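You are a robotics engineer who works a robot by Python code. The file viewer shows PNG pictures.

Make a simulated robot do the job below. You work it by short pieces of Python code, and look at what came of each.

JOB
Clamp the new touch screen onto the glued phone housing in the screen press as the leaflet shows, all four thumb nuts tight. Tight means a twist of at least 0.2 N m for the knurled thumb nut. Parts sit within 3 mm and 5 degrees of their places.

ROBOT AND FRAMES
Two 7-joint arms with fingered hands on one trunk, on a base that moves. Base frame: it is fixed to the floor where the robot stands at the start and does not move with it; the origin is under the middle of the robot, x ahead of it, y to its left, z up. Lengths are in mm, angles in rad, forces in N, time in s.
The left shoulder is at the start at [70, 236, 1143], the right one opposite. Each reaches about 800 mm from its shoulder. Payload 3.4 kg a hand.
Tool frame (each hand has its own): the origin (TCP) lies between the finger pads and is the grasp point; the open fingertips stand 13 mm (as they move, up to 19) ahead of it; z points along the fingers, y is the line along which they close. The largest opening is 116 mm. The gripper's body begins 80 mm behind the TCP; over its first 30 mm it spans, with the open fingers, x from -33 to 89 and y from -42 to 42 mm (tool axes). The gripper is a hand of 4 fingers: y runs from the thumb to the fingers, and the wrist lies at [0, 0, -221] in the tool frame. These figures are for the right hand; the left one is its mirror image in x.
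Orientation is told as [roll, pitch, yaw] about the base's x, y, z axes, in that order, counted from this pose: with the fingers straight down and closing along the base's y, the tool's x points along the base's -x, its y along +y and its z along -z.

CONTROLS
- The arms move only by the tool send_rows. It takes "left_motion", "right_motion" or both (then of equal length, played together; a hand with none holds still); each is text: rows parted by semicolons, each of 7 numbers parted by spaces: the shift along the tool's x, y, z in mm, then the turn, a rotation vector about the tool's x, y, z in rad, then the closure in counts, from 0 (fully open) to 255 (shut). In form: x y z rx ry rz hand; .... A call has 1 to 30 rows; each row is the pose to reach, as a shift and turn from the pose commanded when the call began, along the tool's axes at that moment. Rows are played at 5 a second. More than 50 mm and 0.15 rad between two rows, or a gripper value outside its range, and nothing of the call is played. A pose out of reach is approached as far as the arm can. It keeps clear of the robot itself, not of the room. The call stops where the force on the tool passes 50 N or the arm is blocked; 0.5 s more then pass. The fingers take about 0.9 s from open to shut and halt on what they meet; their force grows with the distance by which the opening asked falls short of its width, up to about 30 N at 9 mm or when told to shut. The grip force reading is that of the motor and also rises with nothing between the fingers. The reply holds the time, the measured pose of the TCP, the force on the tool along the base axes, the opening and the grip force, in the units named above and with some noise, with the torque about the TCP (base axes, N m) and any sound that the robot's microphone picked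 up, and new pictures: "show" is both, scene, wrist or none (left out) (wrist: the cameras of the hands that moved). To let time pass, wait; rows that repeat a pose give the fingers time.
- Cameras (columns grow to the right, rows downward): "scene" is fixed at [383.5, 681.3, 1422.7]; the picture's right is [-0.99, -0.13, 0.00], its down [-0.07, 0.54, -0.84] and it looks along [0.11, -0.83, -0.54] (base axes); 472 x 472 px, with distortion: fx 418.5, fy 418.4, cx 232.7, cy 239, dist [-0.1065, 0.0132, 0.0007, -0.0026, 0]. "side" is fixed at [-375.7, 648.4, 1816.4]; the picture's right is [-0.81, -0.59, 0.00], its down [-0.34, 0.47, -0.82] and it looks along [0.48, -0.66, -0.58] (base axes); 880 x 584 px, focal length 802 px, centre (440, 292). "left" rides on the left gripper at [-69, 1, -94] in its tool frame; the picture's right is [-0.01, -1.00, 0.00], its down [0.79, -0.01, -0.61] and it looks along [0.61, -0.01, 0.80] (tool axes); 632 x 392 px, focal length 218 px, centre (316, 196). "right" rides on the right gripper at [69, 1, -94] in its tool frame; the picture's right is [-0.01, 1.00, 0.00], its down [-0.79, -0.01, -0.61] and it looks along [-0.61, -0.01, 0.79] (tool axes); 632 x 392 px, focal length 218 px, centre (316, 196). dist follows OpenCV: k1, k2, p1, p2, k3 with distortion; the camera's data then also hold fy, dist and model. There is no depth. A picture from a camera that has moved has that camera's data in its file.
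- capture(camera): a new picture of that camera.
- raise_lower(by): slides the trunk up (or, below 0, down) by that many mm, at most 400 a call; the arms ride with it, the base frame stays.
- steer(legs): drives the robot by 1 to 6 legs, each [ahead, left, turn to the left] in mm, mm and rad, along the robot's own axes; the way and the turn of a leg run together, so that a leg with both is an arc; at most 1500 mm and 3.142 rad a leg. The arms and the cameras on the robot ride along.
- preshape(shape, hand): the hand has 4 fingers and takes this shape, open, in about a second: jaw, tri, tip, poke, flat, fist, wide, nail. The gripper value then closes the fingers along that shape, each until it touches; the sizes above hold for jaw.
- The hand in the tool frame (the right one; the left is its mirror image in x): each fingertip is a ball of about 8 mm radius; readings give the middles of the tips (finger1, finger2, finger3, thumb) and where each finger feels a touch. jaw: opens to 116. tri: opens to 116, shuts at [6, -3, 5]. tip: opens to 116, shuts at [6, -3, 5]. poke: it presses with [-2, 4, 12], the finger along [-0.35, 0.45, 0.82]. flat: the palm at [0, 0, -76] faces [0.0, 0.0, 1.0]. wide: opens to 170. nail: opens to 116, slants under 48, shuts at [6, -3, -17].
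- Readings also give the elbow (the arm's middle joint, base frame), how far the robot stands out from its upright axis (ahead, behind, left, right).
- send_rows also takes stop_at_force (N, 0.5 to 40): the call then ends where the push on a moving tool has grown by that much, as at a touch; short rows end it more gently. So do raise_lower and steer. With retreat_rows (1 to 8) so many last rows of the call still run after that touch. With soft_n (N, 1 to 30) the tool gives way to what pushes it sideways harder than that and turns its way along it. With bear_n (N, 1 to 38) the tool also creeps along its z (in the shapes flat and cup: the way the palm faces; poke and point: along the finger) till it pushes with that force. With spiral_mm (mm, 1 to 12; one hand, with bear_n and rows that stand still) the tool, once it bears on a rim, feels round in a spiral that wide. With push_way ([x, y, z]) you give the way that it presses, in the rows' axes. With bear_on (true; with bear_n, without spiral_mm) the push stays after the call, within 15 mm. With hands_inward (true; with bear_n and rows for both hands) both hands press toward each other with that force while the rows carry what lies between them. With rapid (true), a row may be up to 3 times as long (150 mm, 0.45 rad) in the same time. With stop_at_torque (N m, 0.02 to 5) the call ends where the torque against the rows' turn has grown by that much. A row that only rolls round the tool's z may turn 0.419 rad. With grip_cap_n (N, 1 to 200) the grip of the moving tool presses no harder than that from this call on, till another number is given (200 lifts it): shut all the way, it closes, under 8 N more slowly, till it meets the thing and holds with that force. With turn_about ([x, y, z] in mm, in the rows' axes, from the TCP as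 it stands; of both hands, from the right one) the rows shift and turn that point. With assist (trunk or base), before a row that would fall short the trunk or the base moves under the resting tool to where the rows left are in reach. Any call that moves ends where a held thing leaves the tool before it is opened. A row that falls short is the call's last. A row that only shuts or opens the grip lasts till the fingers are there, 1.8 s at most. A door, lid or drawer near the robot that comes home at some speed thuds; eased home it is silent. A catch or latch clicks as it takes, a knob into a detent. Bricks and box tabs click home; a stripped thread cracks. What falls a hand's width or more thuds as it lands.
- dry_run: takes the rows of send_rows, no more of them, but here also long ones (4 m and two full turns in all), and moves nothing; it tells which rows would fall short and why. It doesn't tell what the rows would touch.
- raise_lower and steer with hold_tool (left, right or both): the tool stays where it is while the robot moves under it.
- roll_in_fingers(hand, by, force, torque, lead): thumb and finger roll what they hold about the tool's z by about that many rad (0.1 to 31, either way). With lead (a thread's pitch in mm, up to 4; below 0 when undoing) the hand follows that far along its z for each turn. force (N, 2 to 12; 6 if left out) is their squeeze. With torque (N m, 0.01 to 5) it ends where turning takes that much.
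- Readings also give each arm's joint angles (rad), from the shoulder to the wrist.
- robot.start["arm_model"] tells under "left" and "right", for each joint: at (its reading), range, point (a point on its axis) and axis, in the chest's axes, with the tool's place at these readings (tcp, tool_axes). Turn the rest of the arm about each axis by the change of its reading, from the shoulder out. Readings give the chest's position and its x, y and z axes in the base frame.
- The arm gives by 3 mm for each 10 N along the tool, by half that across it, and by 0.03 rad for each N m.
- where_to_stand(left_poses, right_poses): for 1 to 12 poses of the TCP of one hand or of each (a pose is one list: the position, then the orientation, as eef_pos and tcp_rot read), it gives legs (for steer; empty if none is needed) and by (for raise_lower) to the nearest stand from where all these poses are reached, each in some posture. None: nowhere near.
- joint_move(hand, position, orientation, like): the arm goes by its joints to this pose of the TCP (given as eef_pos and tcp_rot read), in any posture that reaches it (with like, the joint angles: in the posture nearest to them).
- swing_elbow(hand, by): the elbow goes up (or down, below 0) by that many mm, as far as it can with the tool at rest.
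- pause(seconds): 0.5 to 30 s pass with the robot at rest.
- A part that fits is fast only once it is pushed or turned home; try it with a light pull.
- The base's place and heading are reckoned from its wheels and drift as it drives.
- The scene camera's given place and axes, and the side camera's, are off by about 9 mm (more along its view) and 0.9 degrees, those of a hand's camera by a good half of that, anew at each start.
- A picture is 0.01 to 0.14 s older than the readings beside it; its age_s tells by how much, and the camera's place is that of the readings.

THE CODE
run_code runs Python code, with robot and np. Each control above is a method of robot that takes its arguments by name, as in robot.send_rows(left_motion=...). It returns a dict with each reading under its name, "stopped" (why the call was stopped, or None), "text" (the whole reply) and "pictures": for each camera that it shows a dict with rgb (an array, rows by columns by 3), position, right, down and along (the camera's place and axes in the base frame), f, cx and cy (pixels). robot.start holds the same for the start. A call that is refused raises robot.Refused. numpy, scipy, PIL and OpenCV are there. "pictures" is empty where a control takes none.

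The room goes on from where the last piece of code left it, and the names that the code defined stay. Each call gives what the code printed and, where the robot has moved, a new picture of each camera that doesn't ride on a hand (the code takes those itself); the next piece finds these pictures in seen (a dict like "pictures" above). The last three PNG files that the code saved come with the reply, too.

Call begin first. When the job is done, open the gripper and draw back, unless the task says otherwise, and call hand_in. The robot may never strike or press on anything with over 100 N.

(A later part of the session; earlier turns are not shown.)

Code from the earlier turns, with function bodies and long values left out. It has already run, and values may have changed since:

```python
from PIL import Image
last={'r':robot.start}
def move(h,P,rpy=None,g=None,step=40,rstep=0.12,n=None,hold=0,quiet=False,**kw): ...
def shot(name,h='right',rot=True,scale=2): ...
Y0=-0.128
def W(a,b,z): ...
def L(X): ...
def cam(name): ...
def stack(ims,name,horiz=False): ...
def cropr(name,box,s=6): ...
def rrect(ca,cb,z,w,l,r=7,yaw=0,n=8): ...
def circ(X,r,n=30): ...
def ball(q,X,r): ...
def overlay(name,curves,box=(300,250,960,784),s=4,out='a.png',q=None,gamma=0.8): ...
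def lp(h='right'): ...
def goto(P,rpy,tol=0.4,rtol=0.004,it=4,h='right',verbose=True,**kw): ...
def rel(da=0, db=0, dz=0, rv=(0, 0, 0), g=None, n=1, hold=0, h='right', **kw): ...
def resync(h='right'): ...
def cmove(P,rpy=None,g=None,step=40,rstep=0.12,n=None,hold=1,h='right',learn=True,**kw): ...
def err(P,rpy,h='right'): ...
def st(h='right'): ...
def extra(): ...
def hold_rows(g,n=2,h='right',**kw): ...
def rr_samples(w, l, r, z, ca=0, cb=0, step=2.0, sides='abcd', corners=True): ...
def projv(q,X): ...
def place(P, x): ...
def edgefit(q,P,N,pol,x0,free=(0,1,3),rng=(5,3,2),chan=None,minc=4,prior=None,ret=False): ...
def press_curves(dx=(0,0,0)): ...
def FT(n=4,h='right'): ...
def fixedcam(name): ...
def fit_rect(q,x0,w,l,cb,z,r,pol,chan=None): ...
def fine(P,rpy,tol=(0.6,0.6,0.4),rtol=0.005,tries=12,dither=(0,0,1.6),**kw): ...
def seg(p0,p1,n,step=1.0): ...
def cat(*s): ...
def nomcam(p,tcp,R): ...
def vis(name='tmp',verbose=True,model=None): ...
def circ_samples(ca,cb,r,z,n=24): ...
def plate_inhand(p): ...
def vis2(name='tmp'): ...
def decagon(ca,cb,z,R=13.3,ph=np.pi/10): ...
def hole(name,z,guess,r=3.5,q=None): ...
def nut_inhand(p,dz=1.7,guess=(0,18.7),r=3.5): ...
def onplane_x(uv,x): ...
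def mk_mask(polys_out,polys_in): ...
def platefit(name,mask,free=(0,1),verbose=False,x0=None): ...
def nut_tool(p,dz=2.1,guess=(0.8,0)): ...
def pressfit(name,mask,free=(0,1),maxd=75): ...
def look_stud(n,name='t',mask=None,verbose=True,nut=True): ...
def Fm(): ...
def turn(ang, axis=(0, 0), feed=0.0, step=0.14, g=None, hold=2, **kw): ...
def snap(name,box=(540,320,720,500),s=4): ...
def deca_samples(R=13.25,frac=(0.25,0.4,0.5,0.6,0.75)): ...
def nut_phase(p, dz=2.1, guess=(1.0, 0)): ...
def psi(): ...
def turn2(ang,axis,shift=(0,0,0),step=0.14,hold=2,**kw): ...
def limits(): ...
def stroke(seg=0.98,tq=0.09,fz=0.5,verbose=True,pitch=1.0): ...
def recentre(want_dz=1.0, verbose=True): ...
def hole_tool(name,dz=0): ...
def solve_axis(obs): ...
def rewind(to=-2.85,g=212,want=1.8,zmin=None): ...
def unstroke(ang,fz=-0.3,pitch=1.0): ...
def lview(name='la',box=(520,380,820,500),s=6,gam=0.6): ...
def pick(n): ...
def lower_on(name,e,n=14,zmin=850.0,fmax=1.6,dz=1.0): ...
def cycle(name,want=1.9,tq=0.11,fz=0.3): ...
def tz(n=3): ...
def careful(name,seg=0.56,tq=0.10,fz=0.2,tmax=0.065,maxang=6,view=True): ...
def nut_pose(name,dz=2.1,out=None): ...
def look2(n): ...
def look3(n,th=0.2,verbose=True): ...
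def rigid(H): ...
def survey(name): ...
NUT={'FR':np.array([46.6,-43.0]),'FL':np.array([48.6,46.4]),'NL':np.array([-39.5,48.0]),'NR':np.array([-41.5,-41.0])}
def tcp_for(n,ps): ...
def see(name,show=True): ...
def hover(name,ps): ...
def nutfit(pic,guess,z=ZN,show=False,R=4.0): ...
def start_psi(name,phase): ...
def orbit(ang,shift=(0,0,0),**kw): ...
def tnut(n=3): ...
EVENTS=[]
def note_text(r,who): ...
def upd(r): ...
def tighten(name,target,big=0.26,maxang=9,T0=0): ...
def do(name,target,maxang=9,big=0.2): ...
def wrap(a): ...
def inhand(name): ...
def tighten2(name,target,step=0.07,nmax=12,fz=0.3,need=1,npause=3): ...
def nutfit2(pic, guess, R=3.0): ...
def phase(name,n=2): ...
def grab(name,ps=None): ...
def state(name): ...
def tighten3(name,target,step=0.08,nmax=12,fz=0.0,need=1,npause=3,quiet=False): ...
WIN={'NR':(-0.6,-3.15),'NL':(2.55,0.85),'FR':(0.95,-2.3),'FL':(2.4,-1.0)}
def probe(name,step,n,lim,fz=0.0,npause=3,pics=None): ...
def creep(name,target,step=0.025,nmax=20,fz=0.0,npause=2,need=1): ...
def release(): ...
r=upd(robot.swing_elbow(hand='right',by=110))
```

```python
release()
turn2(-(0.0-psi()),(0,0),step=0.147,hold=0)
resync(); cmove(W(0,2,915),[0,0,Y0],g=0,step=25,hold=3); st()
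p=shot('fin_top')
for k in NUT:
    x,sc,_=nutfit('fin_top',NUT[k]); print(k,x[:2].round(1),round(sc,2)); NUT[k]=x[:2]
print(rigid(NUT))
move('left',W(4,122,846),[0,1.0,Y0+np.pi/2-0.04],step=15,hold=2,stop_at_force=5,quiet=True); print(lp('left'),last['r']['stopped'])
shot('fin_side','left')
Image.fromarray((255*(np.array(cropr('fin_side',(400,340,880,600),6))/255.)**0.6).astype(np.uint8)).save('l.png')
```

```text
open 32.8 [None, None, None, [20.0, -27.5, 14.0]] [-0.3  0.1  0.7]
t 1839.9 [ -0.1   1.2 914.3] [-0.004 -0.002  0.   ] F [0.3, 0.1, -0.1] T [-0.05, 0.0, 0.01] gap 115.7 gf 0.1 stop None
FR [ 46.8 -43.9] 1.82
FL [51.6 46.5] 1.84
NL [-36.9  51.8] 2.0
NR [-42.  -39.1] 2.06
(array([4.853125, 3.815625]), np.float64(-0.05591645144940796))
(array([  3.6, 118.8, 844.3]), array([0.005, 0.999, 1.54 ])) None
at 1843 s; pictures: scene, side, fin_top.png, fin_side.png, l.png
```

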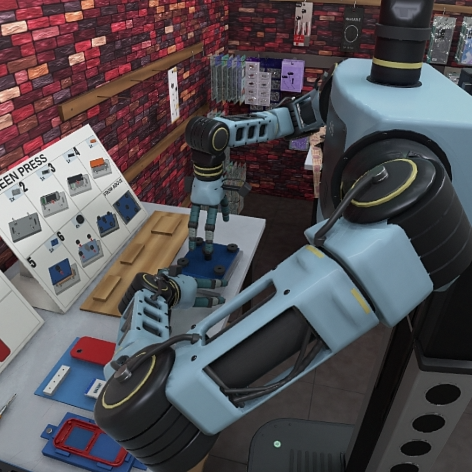

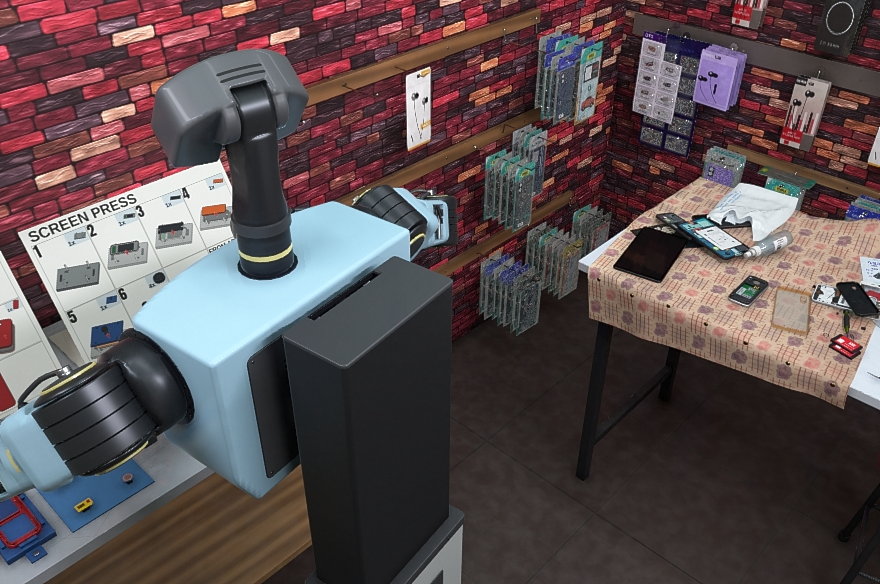

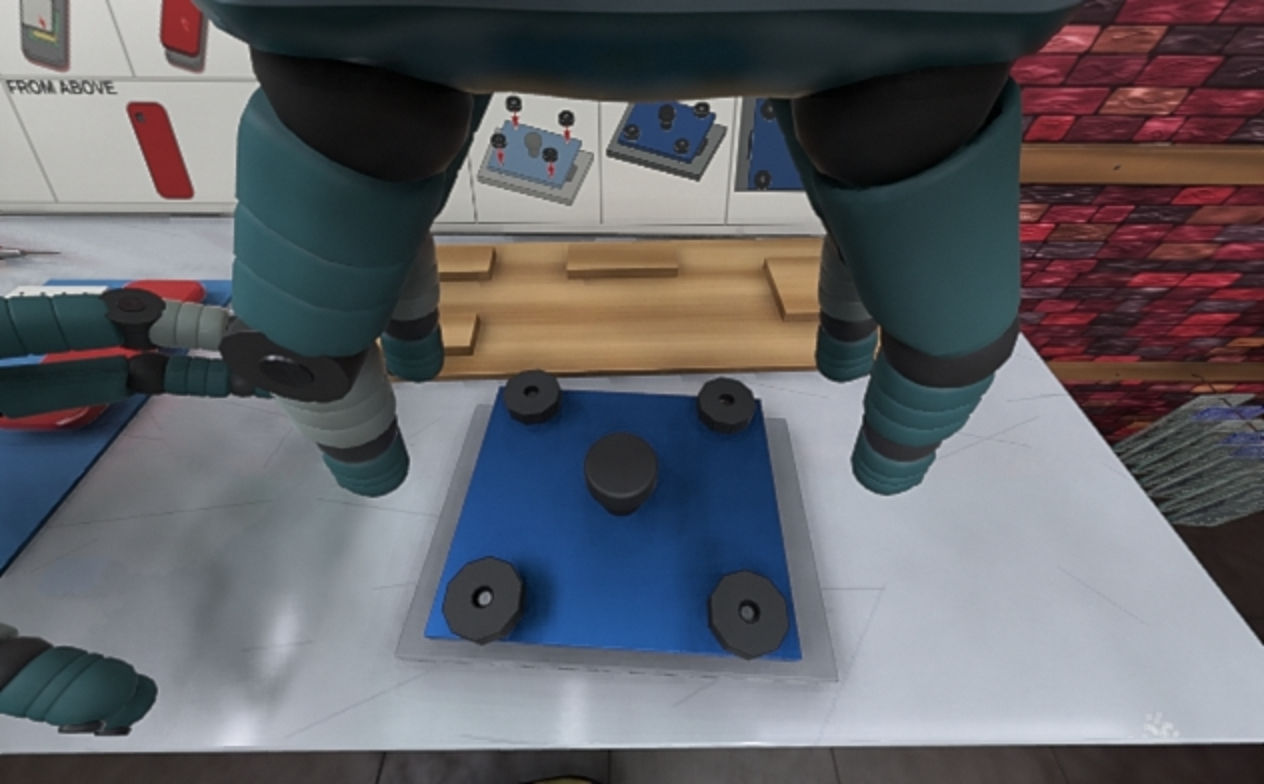

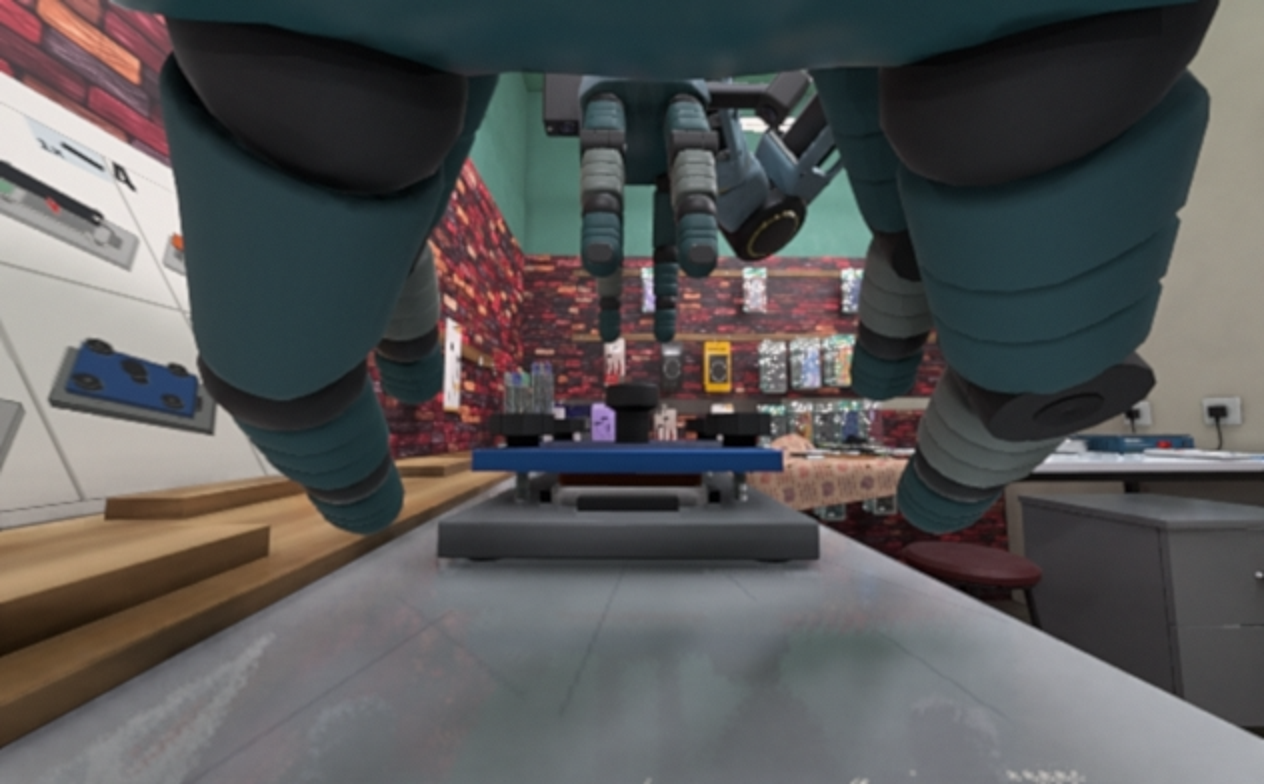

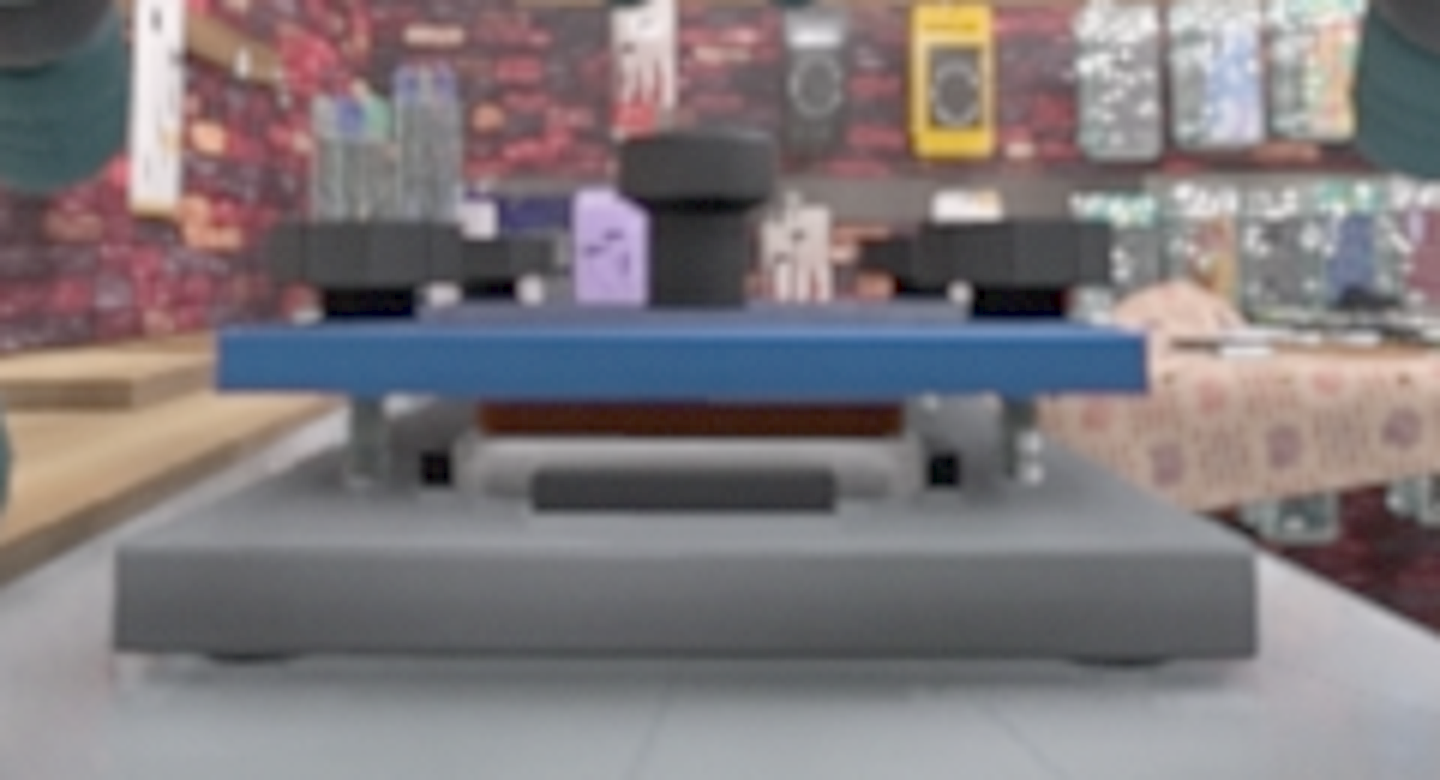

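```python
move('left',W(-20,135,852),[0,1.0,Y0+np.pi/2+0.2],step=20,quiet=True)
move('left',W(-72,92,845),[0,1.0,Y0+np.pi/2+0.62],step=15,hold=2,stop_at_force=5,quiet=True); print(lp('left'),last['r']['stopped'],last['r']['left_force'])
shot('fin_obl','left')
Image.fromarray((255*(np.array(cropr('fin_obl',(400,340,900,620),6))/255.)**0.5).astype(np.uint8)).save('l.png')
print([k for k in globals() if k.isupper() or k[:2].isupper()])
```

```text
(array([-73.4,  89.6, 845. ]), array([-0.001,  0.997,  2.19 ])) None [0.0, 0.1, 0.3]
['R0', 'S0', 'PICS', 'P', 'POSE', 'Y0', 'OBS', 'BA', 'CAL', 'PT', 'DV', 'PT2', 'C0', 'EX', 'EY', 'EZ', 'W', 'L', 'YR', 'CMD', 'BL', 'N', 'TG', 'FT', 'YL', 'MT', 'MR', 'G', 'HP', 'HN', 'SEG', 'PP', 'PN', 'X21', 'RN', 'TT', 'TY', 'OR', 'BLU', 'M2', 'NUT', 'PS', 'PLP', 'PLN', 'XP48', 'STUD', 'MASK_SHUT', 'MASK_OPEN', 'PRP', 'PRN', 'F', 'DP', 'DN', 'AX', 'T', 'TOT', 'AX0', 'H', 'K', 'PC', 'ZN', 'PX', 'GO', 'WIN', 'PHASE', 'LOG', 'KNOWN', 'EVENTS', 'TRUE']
at 1849 s; pictures: scene, side, fin_obl.png, l.png
```

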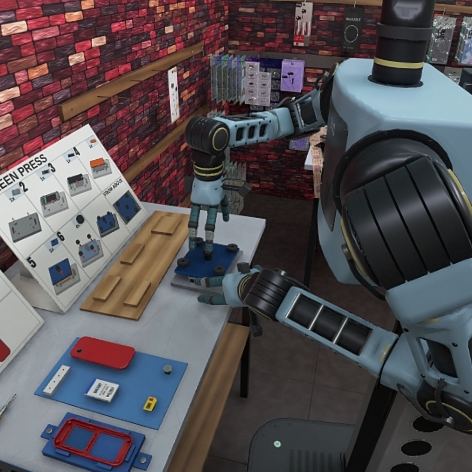

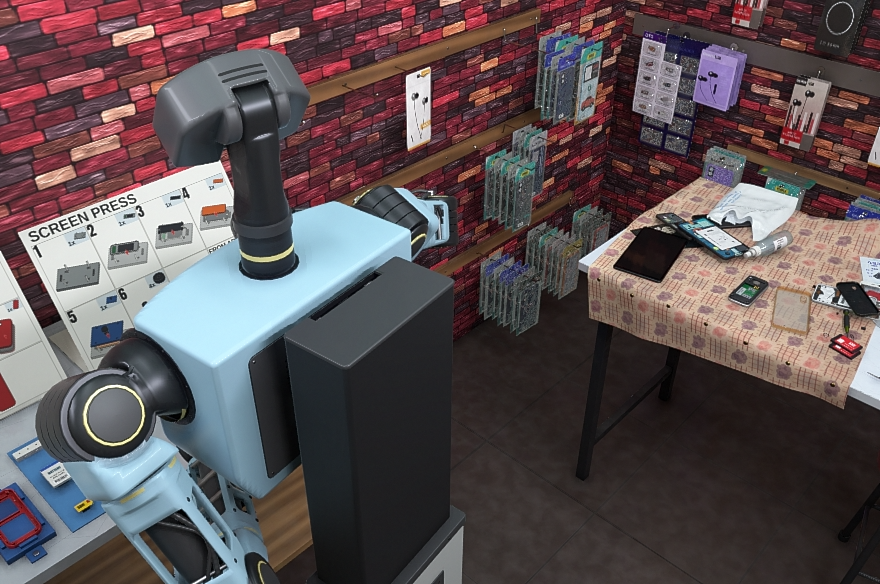

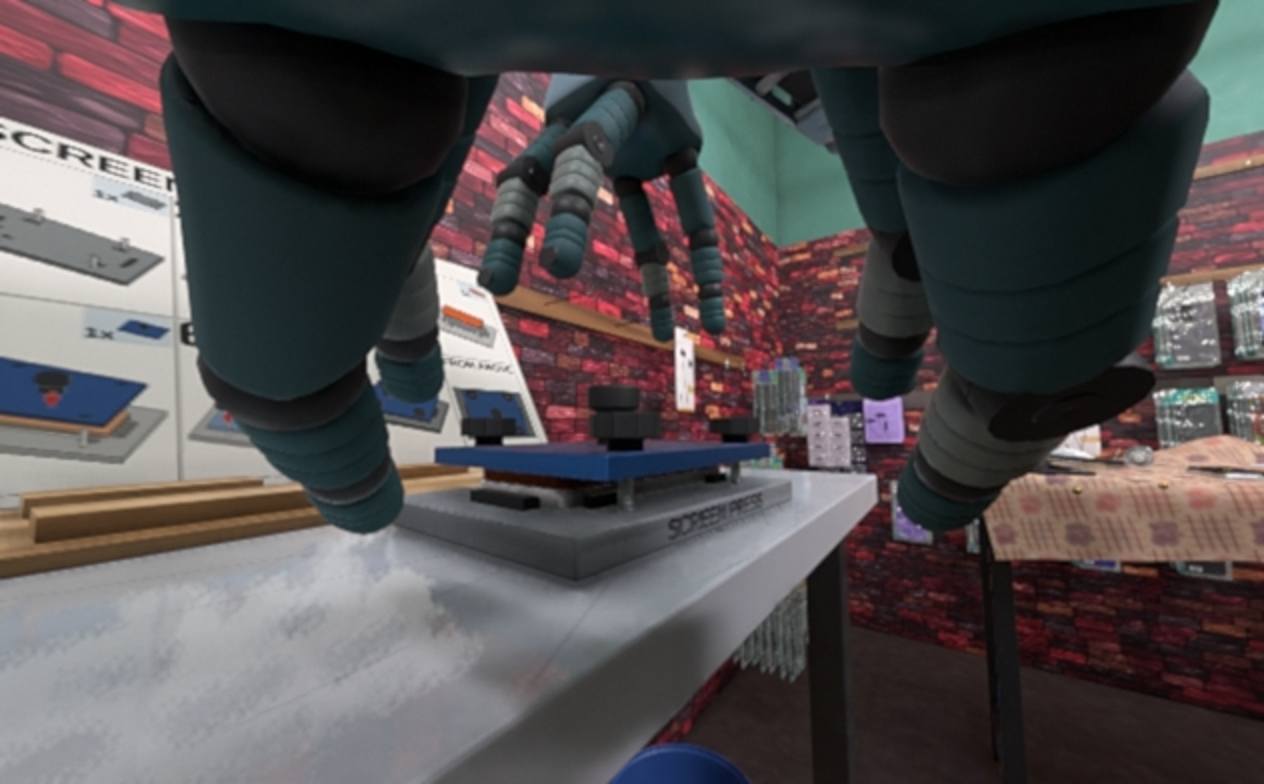

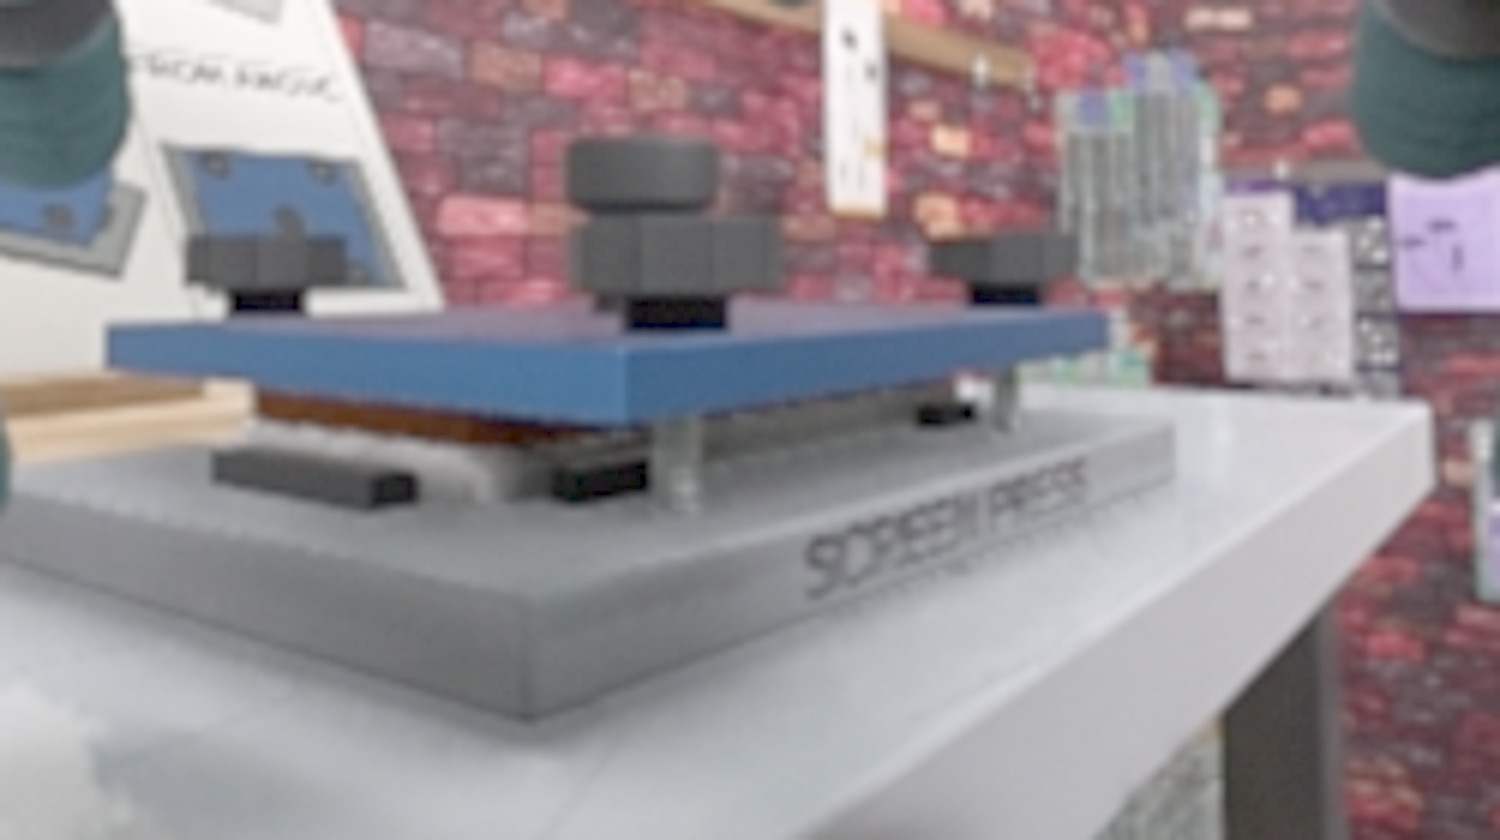

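```python
print(last['r']['left_elbow'])
move('left',W(-80,110,960),[0,0.9,Y0+np.pi/2+0.55],step=25,hold=1,stop_at_force=8,quiet=True); print(lp('left'),last['r']['left_elbow'],last['r']['stopped'])
move('left',W(-75,215,1000),[0,0.8,Y0+np.pi/2+0.4],step=25,hold=1,stop_at_force=8,quiet=True); print(lp('left'),last['r']['left_elbow'],last['r']['stopped'])
resync(); cmove(W(0,-130,1000),[0,0,Y0],g=0,step=25,hold=2); st()
upd(robot.pause(seconds=3))
s0=robot.start['pictures']['scene']['rgb']; s1=robot.capture(camera='scene')['pictures']['scene']['rgb']
def cr(a): return Image.fromarray(a.astype(np.uint8)).crop((0,170,290,472)).resize((725,755),Image.BICUBIC)
stack([cr(s0),cr(s1)],'cmp.png',True); print(EVENTS)
```

```text
[127.8, 341.7, 992.0]
   !! 1849.4 move left hand out of reach, approached as far as the arm can: row 1 (row 1: the arm would meet the robot's body; short by 16.0 mm and 0.017 rad)
(array([-73.7,  90.6, 852.1]), array([-0.005,  0.99 ,  2.186])) [115.5, 322.3, 999.0] None
   !! 1849.8 move left hand out of reach, approached as far as the arm can: row 1 (row 1: the arm would meet the robot's body; short by 26.0 mm and 0.035 rad)
(array([-73.7,  90.4, 851.9]), array([-0.005,  0.99 ,  2.186])) [115.5, 322.3, 999.0] None
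t 1851.8 [   0.6 -128.8 1001. ] [ 0.003 -0.006 -0.003] F [0.1, 0.1, -0.1] T [0.01, 0.0, 0.03] gap 115.7 gf 0.0 stop None
[(1849.4, 'move', "left hand out of reach, approached as far as the arm can: row 1 (row 1: the arm would meet the robot's body; short by 16.0 mm and 0.017 rad)"), (1849.8, 'move', "left hand out of reach, approached as far as the arm can: row 1 (row 1: the arm would meet the robot's body; short by 26.0 mm and 0.035 rad)")]
at 1855 s; pictures: scene, side, cmp.png
```

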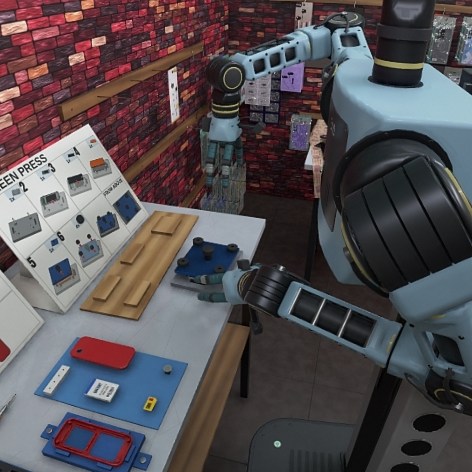

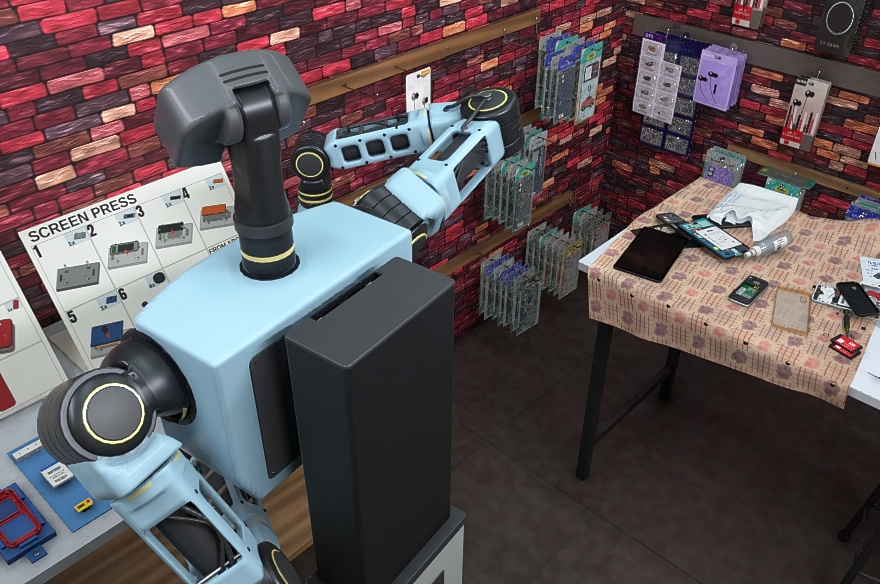

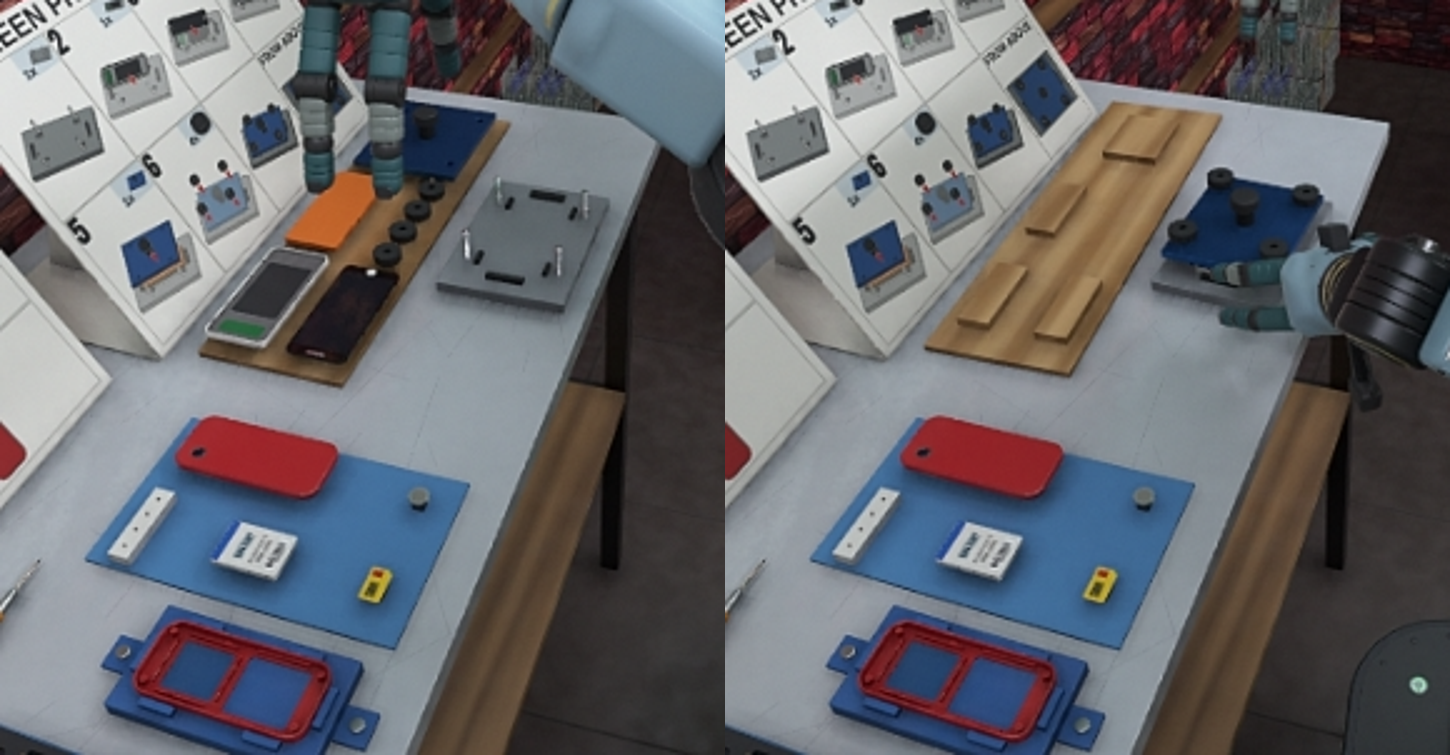

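```python
r=upd(robot.raise_lower(by=140,stop_at_force=8)); print(lp('left'),lp(),r['stopped'])
if lp('left')[0][2]>960:
    r=upd(robot.steer(legs=[[-150,0,0]])); print(r['robot x, y, heading'],r['stopped'],lp('left'),lp())
r=upd(robot.pause(seconds=3)); print(r['left_finger_gap'],r['right_finger_gap'],r['left_force'],r['right_force'])
s1=robot.capture(camera='scene')['pictures']['scene']['rgb']
def cr(a): return Image.fromarray(a.astype(np.uint8)).crop((60,190,280,340)).resize((880,600),Image.BICUBIC)
stack([cr(s0),cr(s1)],'cmp.png'); print(EVENTS[2:])
```

```text
(array([-73.9,  90.9, 991.9]), array([-0.005,  0.988,  2.185])) (array([   1.1, -129.5, 1141. ]), array([ 0.002, -0.006, -0.003])) None
[35.7, 127.7, 0.004] None (array([-226.5,   70.6,  992.4]), array([-0.008,  0.989,  2.183])) (array([-151.8, -150.2, 1140.8]), array([ 0.004, -0.007, -0.001]))
115.7 115.7 [0.2, -0.2, -0.4] [-0.2, 0.3, -0.3]
[]
at 1869 s; pictures: scene, side, cmp.png
```

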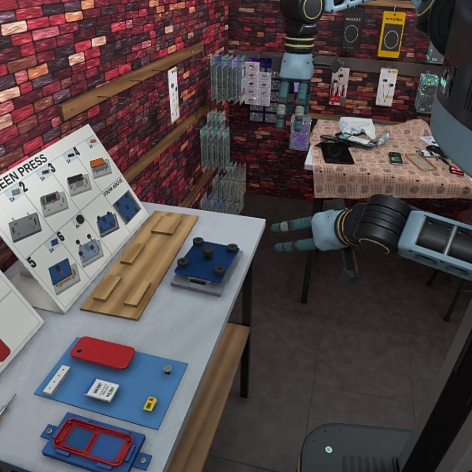

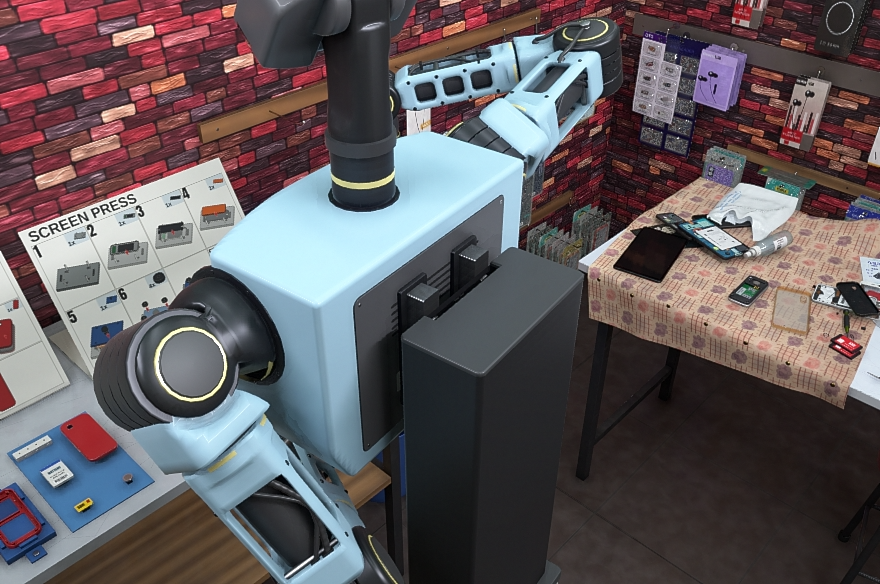

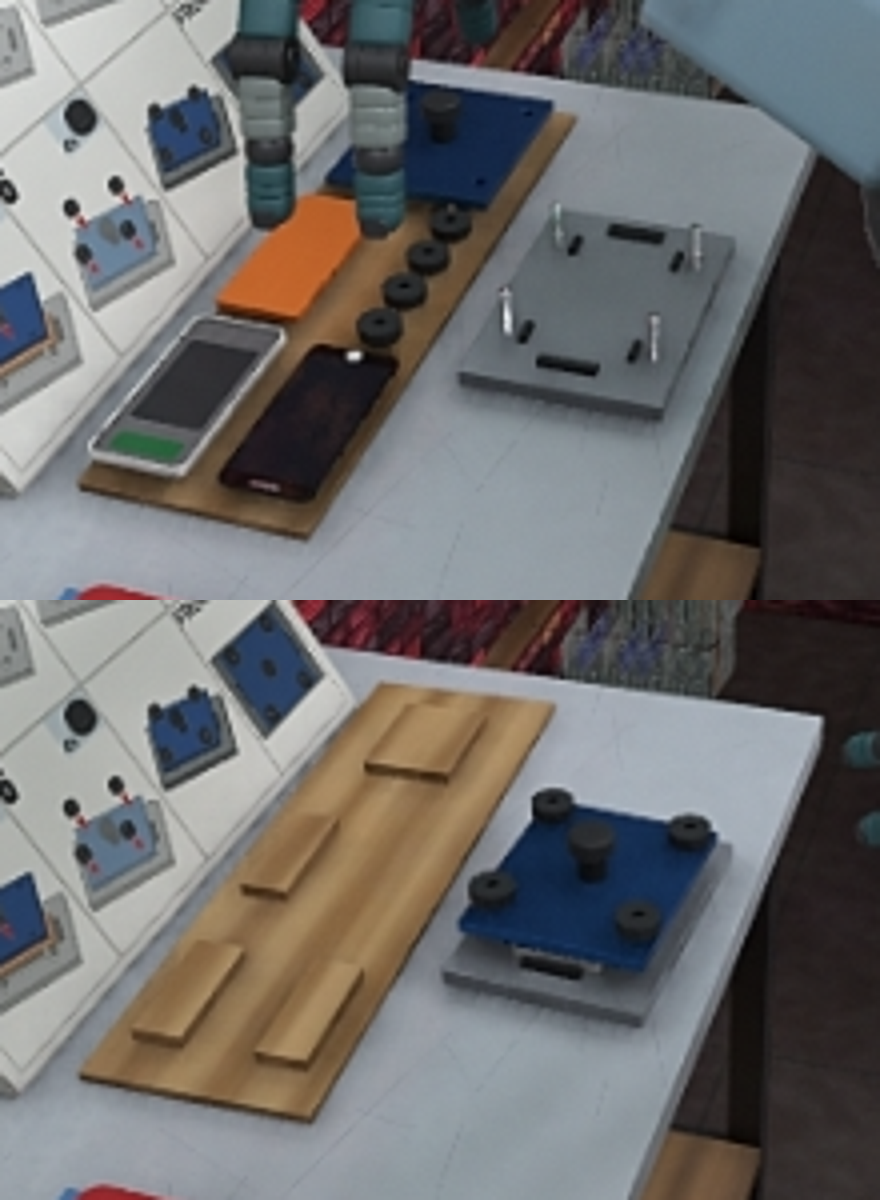

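Request:
hand_in()

```text
Handed in.
```

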